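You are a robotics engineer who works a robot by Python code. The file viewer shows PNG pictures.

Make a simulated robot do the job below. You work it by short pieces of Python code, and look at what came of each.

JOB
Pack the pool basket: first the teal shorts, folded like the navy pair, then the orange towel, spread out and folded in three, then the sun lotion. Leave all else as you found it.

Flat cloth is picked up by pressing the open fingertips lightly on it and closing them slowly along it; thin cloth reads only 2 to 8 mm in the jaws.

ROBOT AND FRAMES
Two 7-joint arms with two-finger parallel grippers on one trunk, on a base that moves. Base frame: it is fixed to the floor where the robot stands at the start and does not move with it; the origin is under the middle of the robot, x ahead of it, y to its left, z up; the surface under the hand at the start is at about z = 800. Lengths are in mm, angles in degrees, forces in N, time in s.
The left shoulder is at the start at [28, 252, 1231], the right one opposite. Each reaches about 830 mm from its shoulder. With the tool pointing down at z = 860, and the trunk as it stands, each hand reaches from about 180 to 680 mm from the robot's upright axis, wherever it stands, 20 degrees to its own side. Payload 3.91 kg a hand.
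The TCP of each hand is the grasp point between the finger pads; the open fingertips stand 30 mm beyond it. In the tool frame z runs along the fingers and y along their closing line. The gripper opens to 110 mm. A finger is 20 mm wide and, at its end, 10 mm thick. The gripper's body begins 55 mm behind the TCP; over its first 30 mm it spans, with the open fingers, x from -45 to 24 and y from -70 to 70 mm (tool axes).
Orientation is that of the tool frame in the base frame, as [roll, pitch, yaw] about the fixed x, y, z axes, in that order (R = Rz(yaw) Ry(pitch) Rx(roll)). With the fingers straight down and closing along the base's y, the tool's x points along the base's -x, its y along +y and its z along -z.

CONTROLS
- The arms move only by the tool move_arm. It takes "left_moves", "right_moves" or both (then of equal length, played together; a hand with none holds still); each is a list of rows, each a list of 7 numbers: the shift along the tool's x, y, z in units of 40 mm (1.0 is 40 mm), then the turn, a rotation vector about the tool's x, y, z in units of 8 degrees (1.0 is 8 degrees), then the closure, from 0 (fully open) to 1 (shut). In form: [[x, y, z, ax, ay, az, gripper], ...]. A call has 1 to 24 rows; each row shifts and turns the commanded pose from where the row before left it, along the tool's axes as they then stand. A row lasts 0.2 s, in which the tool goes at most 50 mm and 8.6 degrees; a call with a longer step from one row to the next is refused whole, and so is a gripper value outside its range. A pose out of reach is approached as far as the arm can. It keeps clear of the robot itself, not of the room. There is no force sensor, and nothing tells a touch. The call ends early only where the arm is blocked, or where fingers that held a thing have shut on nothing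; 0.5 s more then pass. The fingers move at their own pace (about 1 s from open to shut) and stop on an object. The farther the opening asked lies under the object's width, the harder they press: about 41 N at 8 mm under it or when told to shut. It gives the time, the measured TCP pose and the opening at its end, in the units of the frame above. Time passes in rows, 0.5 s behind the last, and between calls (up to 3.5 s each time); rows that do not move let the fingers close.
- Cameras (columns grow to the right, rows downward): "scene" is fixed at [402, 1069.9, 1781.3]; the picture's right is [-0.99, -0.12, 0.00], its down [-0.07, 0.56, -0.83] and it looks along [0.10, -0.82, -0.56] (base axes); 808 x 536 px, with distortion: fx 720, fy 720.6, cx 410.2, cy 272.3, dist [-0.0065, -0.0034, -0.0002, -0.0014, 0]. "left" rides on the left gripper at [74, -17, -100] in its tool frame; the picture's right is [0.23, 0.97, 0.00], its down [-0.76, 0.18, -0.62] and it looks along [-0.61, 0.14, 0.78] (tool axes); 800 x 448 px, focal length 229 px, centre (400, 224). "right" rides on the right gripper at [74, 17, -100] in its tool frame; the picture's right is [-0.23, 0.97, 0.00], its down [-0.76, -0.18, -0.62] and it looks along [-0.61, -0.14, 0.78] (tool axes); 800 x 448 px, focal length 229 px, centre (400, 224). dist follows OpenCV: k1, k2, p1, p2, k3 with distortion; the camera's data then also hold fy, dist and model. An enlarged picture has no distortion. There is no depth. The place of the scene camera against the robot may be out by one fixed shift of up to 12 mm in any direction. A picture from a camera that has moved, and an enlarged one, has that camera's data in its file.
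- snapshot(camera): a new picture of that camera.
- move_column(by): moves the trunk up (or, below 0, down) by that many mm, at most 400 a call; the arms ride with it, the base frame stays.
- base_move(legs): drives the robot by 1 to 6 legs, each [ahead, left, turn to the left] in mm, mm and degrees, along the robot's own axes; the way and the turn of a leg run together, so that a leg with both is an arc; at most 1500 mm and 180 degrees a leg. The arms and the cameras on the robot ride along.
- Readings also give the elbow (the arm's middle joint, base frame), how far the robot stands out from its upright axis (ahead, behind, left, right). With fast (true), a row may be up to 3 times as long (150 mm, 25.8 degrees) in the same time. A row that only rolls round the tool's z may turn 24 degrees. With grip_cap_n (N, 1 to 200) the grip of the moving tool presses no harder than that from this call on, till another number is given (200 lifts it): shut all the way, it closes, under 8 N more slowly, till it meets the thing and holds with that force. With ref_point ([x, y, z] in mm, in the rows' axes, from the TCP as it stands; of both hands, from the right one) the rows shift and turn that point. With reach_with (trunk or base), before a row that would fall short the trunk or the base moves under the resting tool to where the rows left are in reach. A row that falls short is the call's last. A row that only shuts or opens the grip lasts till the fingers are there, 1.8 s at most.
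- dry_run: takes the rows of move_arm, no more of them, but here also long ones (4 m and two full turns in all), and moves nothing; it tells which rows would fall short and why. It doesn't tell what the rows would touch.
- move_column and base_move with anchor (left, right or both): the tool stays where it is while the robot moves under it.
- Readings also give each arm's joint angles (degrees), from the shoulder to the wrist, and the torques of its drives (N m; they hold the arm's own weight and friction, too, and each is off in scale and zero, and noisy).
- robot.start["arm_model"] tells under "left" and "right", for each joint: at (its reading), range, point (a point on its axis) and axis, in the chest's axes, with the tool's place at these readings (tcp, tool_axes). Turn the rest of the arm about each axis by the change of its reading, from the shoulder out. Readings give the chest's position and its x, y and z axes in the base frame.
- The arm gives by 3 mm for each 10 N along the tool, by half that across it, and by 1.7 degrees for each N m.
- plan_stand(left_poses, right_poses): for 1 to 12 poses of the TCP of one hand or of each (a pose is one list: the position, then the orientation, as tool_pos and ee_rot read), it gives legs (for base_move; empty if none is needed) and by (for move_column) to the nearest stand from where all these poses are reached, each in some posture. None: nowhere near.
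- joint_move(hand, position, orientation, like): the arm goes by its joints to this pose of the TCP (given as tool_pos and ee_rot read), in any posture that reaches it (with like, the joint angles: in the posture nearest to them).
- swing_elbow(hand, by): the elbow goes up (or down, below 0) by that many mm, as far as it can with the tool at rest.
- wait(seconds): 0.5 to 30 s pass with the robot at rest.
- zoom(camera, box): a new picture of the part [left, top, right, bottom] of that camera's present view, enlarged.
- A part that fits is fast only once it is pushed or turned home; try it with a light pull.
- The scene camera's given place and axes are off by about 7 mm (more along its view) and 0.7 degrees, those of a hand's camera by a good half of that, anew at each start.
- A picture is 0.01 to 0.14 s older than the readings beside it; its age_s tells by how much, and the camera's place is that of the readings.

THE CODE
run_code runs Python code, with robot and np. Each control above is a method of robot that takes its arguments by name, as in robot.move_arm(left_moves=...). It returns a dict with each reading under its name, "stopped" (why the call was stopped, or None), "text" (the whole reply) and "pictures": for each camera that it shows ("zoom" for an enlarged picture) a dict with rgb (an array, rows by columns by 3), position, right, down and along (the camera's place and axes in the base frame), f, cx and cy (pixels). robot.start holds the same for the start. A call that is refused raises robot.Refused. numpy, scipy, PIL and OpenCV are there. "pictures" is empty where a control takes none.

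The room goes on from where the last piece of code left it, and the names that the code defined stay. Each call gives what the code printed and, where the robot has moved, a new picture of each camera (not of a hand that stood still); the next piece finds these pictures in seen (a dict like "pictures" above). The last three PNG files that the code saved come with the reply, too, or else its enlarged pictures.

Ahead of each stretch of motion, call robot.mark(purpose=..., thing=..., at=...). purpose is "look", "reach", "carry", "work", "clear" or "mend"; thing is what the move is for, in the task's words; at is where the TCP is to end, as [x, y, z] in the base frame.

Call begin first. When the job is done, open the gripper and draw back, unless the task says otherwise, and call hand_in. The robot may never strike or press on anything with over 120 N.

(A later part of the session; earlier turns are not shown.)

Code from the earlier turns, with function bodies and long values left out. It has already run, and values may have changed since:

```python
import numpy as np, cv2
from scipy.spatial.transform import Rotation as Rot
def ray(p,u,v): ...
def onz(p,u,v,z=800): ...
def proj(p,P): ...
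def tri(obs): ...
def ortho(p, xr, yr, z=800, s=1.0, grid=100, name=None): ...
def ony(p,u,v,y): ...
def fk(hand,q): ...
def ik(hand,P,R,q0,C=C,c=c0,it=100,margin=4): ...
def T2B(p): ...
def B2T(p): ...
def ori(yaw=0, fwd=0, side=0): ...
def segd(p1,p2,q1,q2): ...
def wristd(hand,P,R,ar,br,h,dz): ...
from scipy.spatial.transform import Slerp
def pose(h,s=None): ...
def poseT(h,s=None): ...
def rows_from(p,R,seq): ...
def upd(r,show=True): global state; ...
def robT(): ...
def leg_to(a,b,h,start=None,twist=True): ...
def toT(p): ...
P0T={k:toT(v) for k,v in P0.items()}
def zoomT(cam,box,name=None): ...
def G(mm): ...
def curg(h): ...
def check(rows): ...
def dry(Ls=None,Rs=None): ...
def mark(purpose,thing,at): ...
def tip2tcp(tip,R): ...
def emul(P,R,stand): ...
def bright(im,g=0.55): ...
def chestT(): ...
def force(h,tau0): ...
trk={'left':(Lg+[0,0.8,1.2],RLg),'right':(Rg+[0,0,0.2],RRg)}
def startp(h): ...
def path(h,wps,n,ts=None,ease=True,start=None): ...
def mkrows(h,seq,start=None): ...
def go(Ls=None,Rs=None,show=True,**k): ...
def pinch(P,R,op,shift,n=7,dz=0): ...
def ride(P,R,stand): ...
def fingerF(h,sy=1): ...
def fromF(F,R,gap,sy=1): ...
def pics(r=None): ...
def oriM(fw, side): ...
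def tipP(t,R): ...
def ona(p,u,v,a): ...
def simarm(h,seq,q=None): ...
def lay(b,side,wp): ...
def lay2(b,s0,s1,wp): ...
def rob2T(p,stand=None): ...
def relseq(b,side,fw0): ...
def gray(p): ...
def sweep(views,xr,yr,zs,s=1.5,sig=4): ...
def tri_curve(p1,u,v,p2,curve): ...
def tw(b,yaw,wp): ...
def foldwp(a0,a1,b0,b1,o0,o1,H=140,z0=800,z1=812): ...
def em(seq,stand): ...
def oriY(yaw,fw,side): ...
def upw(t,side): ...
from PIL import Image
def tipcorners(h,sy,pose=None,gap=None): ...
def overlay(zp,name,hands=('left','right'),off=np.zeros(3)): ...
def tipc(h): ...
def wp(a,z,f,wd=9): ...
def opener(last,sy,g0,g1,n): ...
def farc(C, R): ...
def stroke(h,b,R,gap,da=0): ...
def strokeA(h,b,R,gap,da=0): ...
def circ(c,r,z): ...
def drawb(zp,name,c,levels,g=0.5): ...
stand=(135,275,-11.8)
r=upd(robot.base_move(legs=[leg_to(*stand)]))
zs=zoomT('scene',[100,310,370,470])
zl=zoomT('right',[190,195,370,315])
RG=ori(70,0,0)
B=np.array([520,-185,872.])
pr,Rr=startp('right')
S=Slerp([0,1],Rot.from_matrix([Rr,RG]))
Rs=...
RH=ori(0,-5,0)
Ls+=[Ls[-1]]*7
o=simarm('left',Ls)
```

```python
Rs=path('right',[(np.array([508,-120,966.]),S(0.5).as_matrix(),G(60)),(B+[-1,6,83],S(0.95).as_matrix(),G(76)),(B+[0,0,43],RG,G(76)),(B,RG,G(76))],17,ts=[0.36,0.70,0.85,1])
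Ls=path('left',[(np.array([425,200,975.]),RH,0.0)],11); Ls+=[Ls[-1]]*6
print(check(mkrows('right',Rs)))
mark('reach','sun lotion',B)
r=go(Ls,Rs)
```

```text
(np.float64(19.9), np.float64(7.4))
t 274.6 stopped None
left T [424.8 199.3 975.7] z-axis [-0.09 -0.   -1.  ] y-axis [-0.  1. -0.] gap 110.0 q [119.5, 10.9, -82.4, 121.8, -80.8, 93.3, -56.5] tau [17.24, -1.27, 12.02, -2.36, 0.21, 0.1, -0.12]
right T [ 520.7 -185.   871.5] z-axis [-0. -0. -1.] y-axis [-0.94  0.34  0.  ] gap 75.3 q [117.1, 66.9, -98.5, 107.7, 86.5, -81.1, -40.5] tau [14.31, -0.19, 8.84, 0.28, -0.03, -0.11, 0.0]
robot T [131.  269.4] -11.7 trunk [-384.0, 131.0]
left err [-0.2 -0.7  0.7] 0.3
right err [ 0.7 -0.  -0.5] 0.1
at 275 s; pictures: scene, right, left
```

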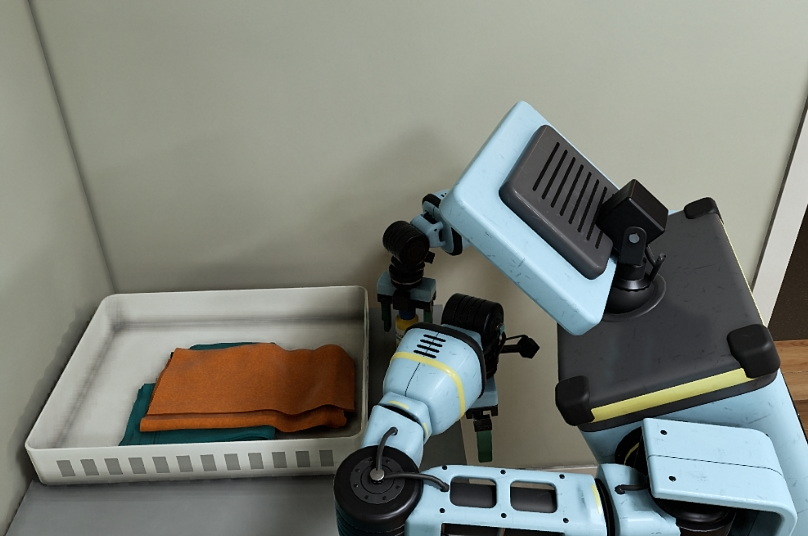

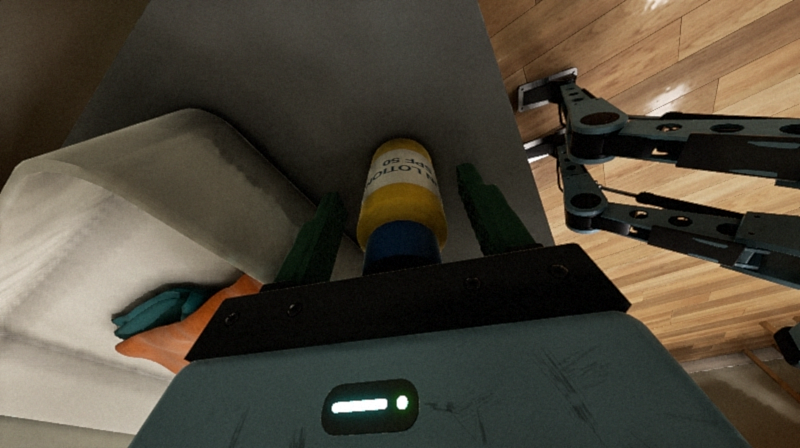

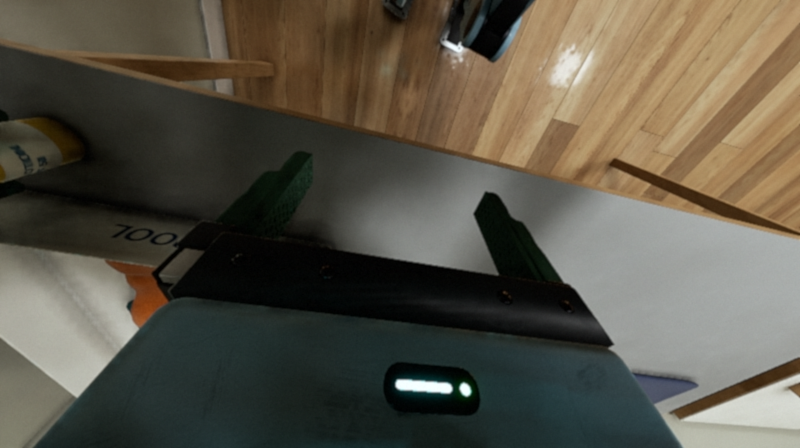

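```python
zl=zoomT('right',[300,120,520,280]); drawb(zl,'/tmp/z1.png',(520.7,-185),[(23.5,798),(23.5,878),(17.5,887),(17.5,908)])
D=np.array([688,-228,877.5])
s=path('right',[(B+[6,-2,70],RG,1),((B+D)/2+[-12,0,118],RG,1),(D+[-8,2,92],RG,1),(D+[0,0,25],RG,1),(D,RG,1)],16,start=(B,RG,1.0),ts=[0.2,0.45,0.68,0.87,1])
print([(P[0].round(0).item(),P[1].round(0).item(),(P[2]-74).round(0).item()) for P,R,g in s])
o=simarm('right',s); print([x[2][1].round(0).item() for x in o],o[-1][0].round(0))
```

```text
[(520.0, -185.0, 814.0), (521.0, -185.0, 832.0), (523.0, -186.0, 851.0), (526.0, -187.0, 869.0), (537.0, -190.0, 888.0), (557.0, -197.0, 906.0), (583.0, -204.0, 918.0), (612.0, -211.0, 917.0), (649.0, -219.0, 910.0), (676.0, -225.0, 899.0), (683.0, -227.0, 883.0), (687.0, -228.0, 855.0), (688.0, -228.0, 831.0), (688.0, -228.0, 818.0), (688.0, -228.0, 809.0), (688.0, -228.0, 803.0)]
[-308.0, -308.0, -308.0, -307.0, -304.0, -298.0, -289.0, -276.0, -256.0, -236.0, -231.0, -229.0, -227.0, -226.0, -226.0, -225.0] [116.  39. -95.  56.  92. -83. -65.]
at 275 s; pictures: z1.png
```

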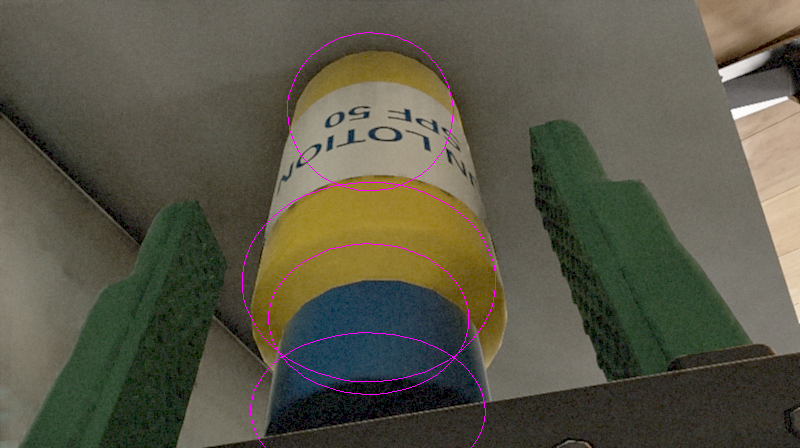

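```python
B2=B+np.array([1.2,4.6,0])
Rs=[(B+(B2-B)*0.7,RG,G(66)),(B2,RG,G(56)),(B2,RG,1.0)]
mark('reach','sun lotion',B2)
r=go(None,Rs,grip_cap_n=12)
```

```text
t 277.0 stopped None
left T [424.8 199.3 975.7] z-axis [-0.09 -0.   -1.  ] y-axis [-0.  1. -0.] gap 110.0 q [119.5, 10.9, -82.4, 121.8, -80.8, 93.3, -56.5] tau [17.05, -1.04, 12.04, -2.21, 0.16, 0.03, -0.11]
right T [ 521.5 -181.   871.5] z-axis [-0. -0. -1.] y-axis [-0.94  0.35  0.  ] gap 46.5 q [117.0, 66.4, -98.3, 107.9, 86.5, -81.2, -39.7] tau [13.14, 0.01, 8.42, -0.17, -0.02, -0.05, -0.04]
robot T [131.  269.4] -11.7 trunk [-384.0, 131.0]
right err [ 0.3 -0.6 -0.5] 0.2
at 277 s; pictures: scene, right
```

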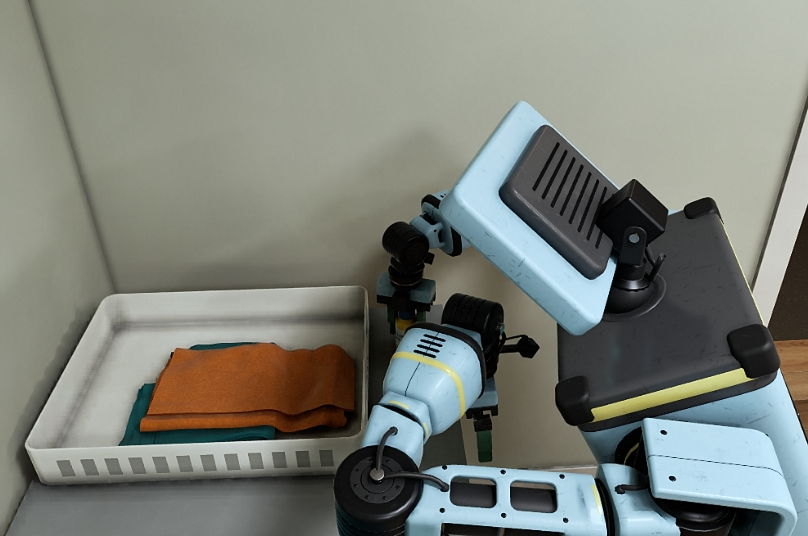

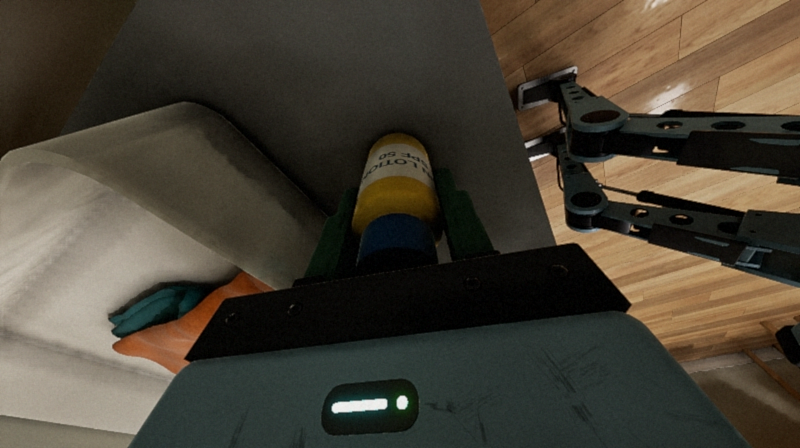

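```python
D=np.array([688,-226,877.])
Rs=path('right',[(B2+[6,-2,72],RG,1),((B2+D)/2+[-12,0,122],RG,1),(D+[-8,2,94],RG,1),(D+[0,0,25],RG,1),(D,RG,1)],17,ts=[0.2,0.45,0.68,0.86,1])
dry(None,Rs)
mark('carry','sun lotion',D)
r=go(None,Rs)
zs=zoomT('scene',[270,260,390,380]); Image.fromarray(bright(zs['rgb'],0.65)).save('/tmp/z2.png')
zl=zoomT('right',[280,90,520,280]); Image.fromarray(bright(zl['rgb'],0.55)).save('/tmp/z1.png')
```

```text
{'right_moves': (np.float64(35.3), np.float64(0.0))} every row is in reach
t 280.7 stopped None
left T [425.1 198.9 975.5] z-axis [-0.09 -0.   -1.  ] y-axis [-0.  1. -0.] gap 110.0 q [119.4, 10.9, -82.5, 121.8, -80.9, 93.2, -56.6] tau [16.74, -1.04, 11.81, -2.2, 0.13, 0.02, -0.1]
right T [ 688.7 -226.7  876.4] z-axis [-0. -0. -1.] y-axis [-0.94  0.34  0.  ] gap 46.5 q [115.5, 38.5, -95.3, 55.4, 92.1, -83.0, -64.7] tau [22.36, 0.21, 7.51, -0.48, -0.1, -0.1, -0.08]
robot T [131.  269.4] -11.7 trunk [-384.0, 131.0]
right err [ 0.7 -0.7 -0.6] 0.1
at 281 s; pictures: scene, right, z2.png, z1.png
```

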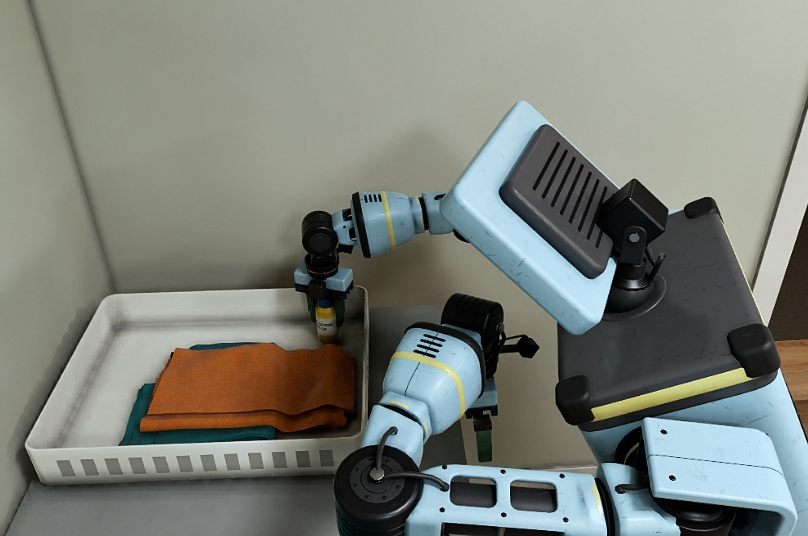

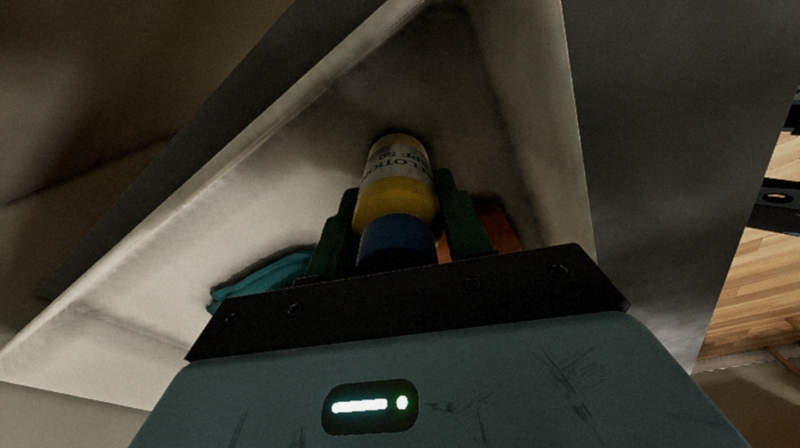

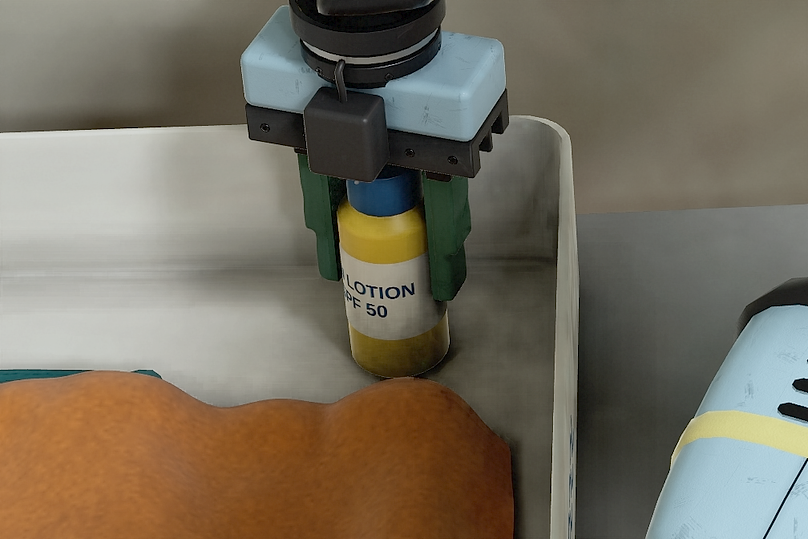

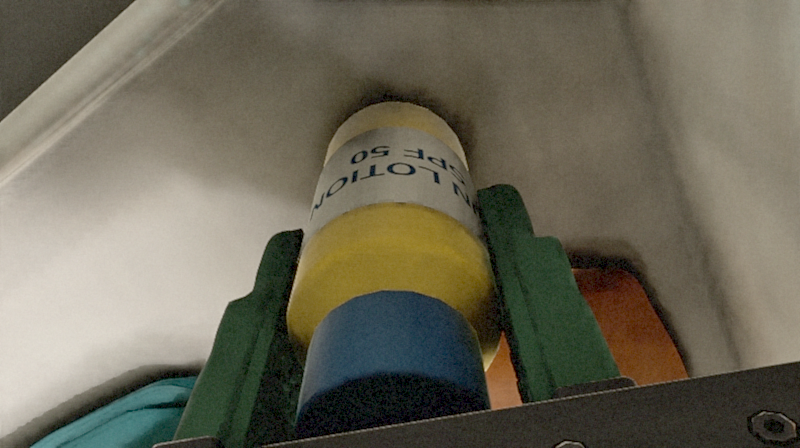

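```python
P=D+[0,0,-1.5]
Rs=[(P,RG,1.0),(P,RG,G(56)),(P,RG,G(68)),(P+[0,0,2],RG,G(74))]
E=np.array([490,-85,1000.]); RE=ori(55,-5,0)
Rs+=path('right',[(P+[0,0,50],RG,G(76)),(P+[-12,6,100],RG,G(84)),(np.array([590,-160,1000.]),ori(63,-2,0),G(104)),(E,RE,0.0)],13,start=Rs[-1])
dry(None,Rs); o=simarm('right',Rs); print([x[2][1].round(0).item() for x in o],o[-1][0].round(0))
print([(P_[0].round(0).item(),P_[1].round(0).item(),(P_[2]-30).round(0).item()) for P_,R,g in Rs])
mark('clear','sun lotion',E)
r=go(None,Rs)
zs=zoomT('scene',[20,260,400,500]); Image.fromarray(bright(zs['rgb'],0.7)).save('/tmp/z2.png')
```

```text
{'right_moves': (np.float64(37.5), np.float64(2.2))} every row is in reach
[-225.0, -225.0, -225.0, -225.0, -226.0, -228.0, -228.0, -233.0, -242.0, -256.0, -269.0, -277.0, -282.0, -286.0, -288.0, -289.0, -289.0] [132.  59. -93. 121. 100. -99.  -4.]
[(688.0, -226.0, 846.0), (688.0, -226.0, 846.0), (688.0, -226.0, 846.0), (688.0, -226.0, 848.0), (688.0, -226.0, 864.0), (688.0, -226.0, 884.0), (687.0, -225.0, 910.0), (680.0, -222.0, 939.0), (667.0, -214.0, 953.0), (642.0, -198.0, 962.0), (612.0, -176.0, 968.0), (585.0, -156.0, 970.0), (561.0, -139.0, 970.0), (539.0, -122.0, 970.0), (519.0, -108.0, 970.0), (503.0, -95.0, 970.0), (490.0, -85.0, 970.0)]
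t 284.8 stopped None
left T [424.9 199.  975.6] z-axis [-0.09 -0.   -1.  ] y-axis [-0.  1. -0.] gap 110.0 q [119.5, 10.9, -82.4, 121.8, -80.8, 93.3, -56.6] tau [16.76, -1.28, 11.54, -2.08, 0.09, -0.02, -0.11]
right T [489.9 -85.3 999.3] z-axis [-0.05 -0.07 -1.  ] y-axis [-0.82  0.57 -0.  ] gap 108.6 q [132.4, 58.7, -93.7, 120.8, 100.2, -98.3, -4.7] tau [13.26, -2.08, 7.69, -1.08, 0.03, -0.11, 0.0]
robot T [131.  269.4] -11.7 trunk [-384.0, 131.0]
right err [-0.1 -0.3 -0.7] 0.2
at 285 s; pictures: scene, right, z2.png
```

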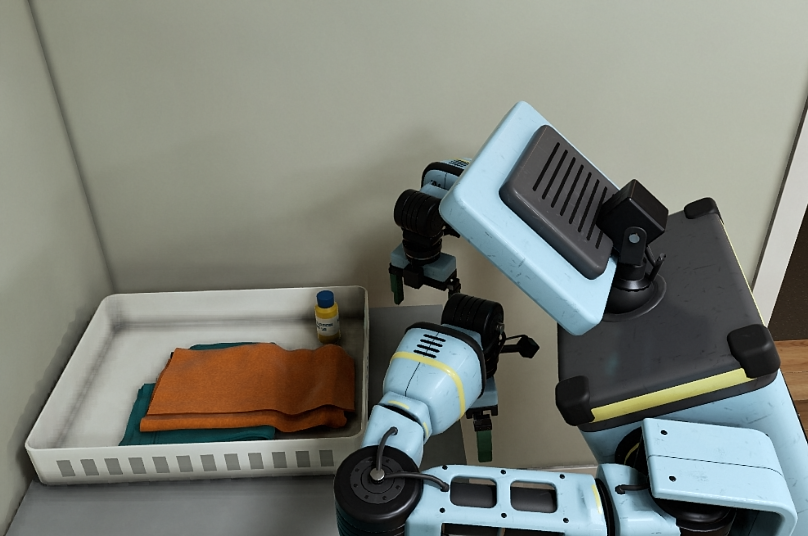

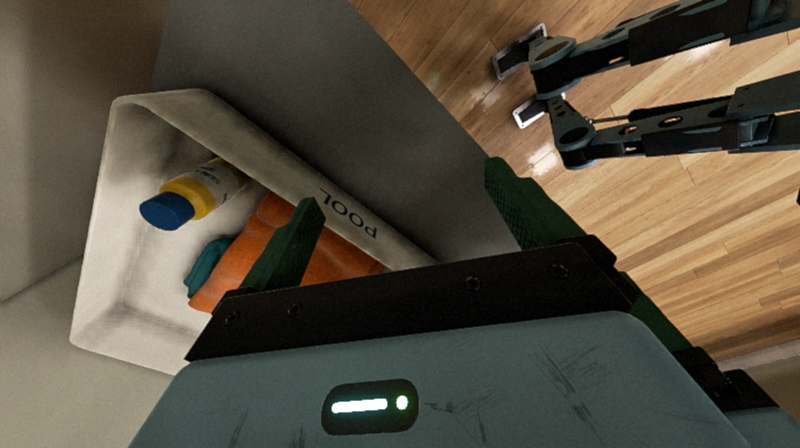

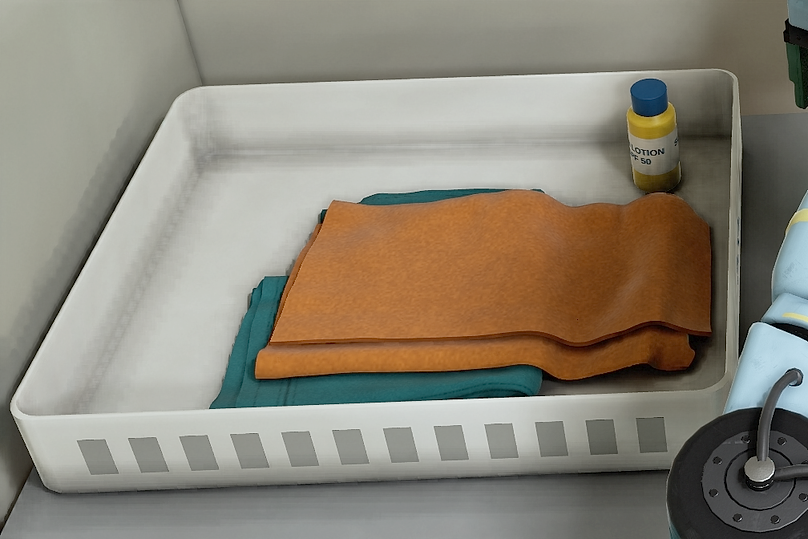

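```python
Pp=pics(); a=P0T['scene']['rgb']; b=Pp['scene']['rgb']
Image.fromarray(np.hstack([a[260:536,0:480],b[260:536,0:480]])).resize((1440,414)).save('/tmp/z1.png')
Image.fromarray(((a[260:536,0:480].astype(float)+b[260:536,0:480])/2).astype(np.uint8)).resize((1200,690)).save('/tmp/z2.png')
```

```text
at 285 s; pictures: z1.png, z2.png
```

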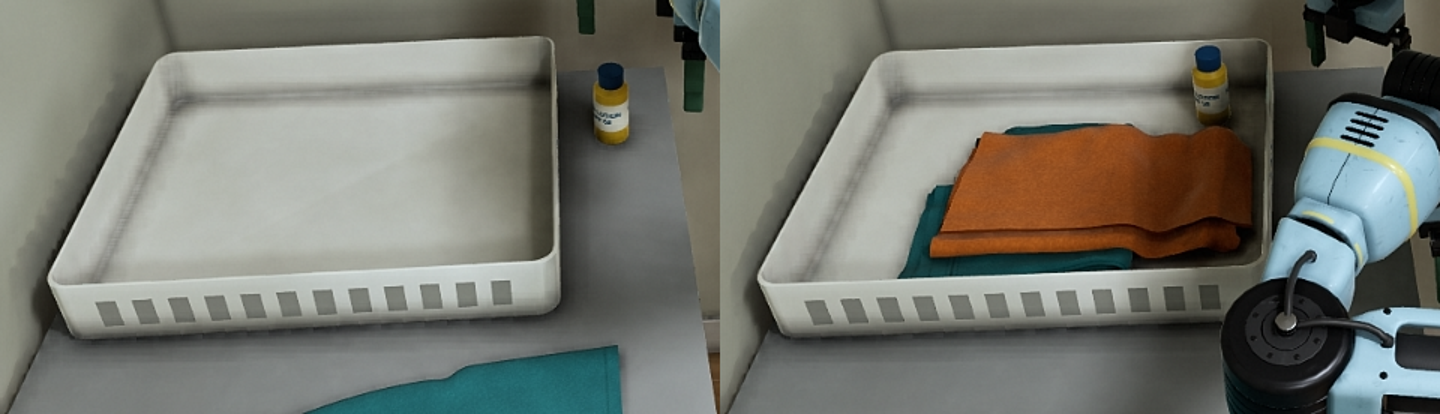

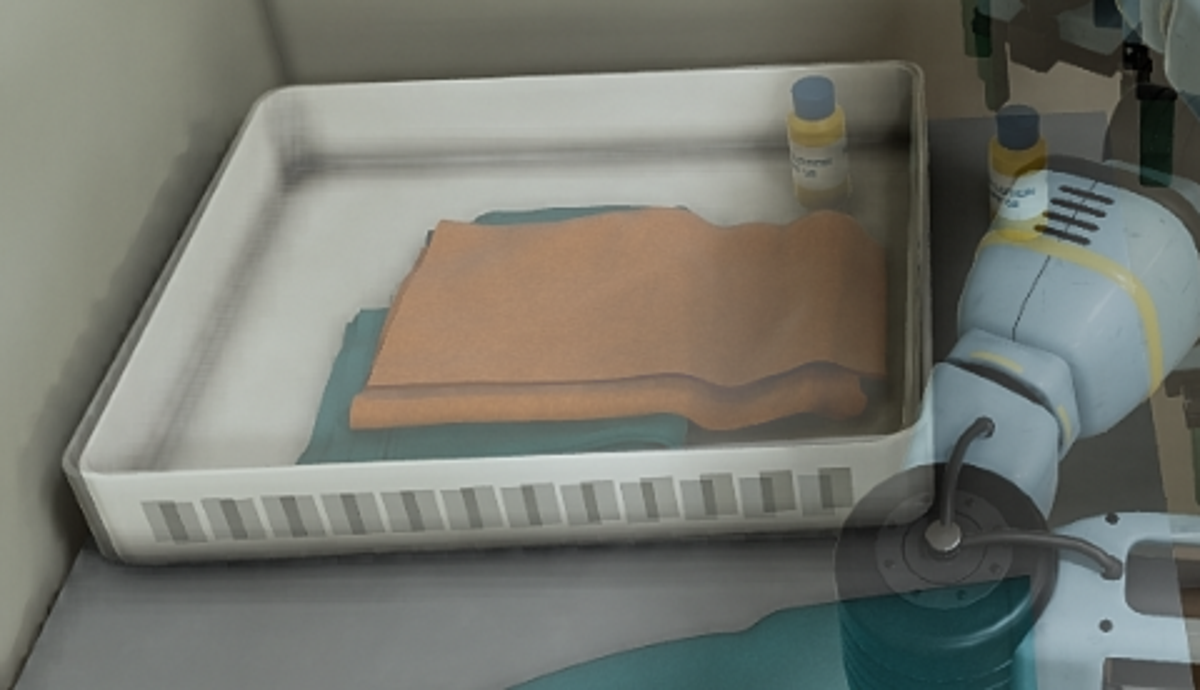

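Request:
hand_in()

```text
Handed in.
```

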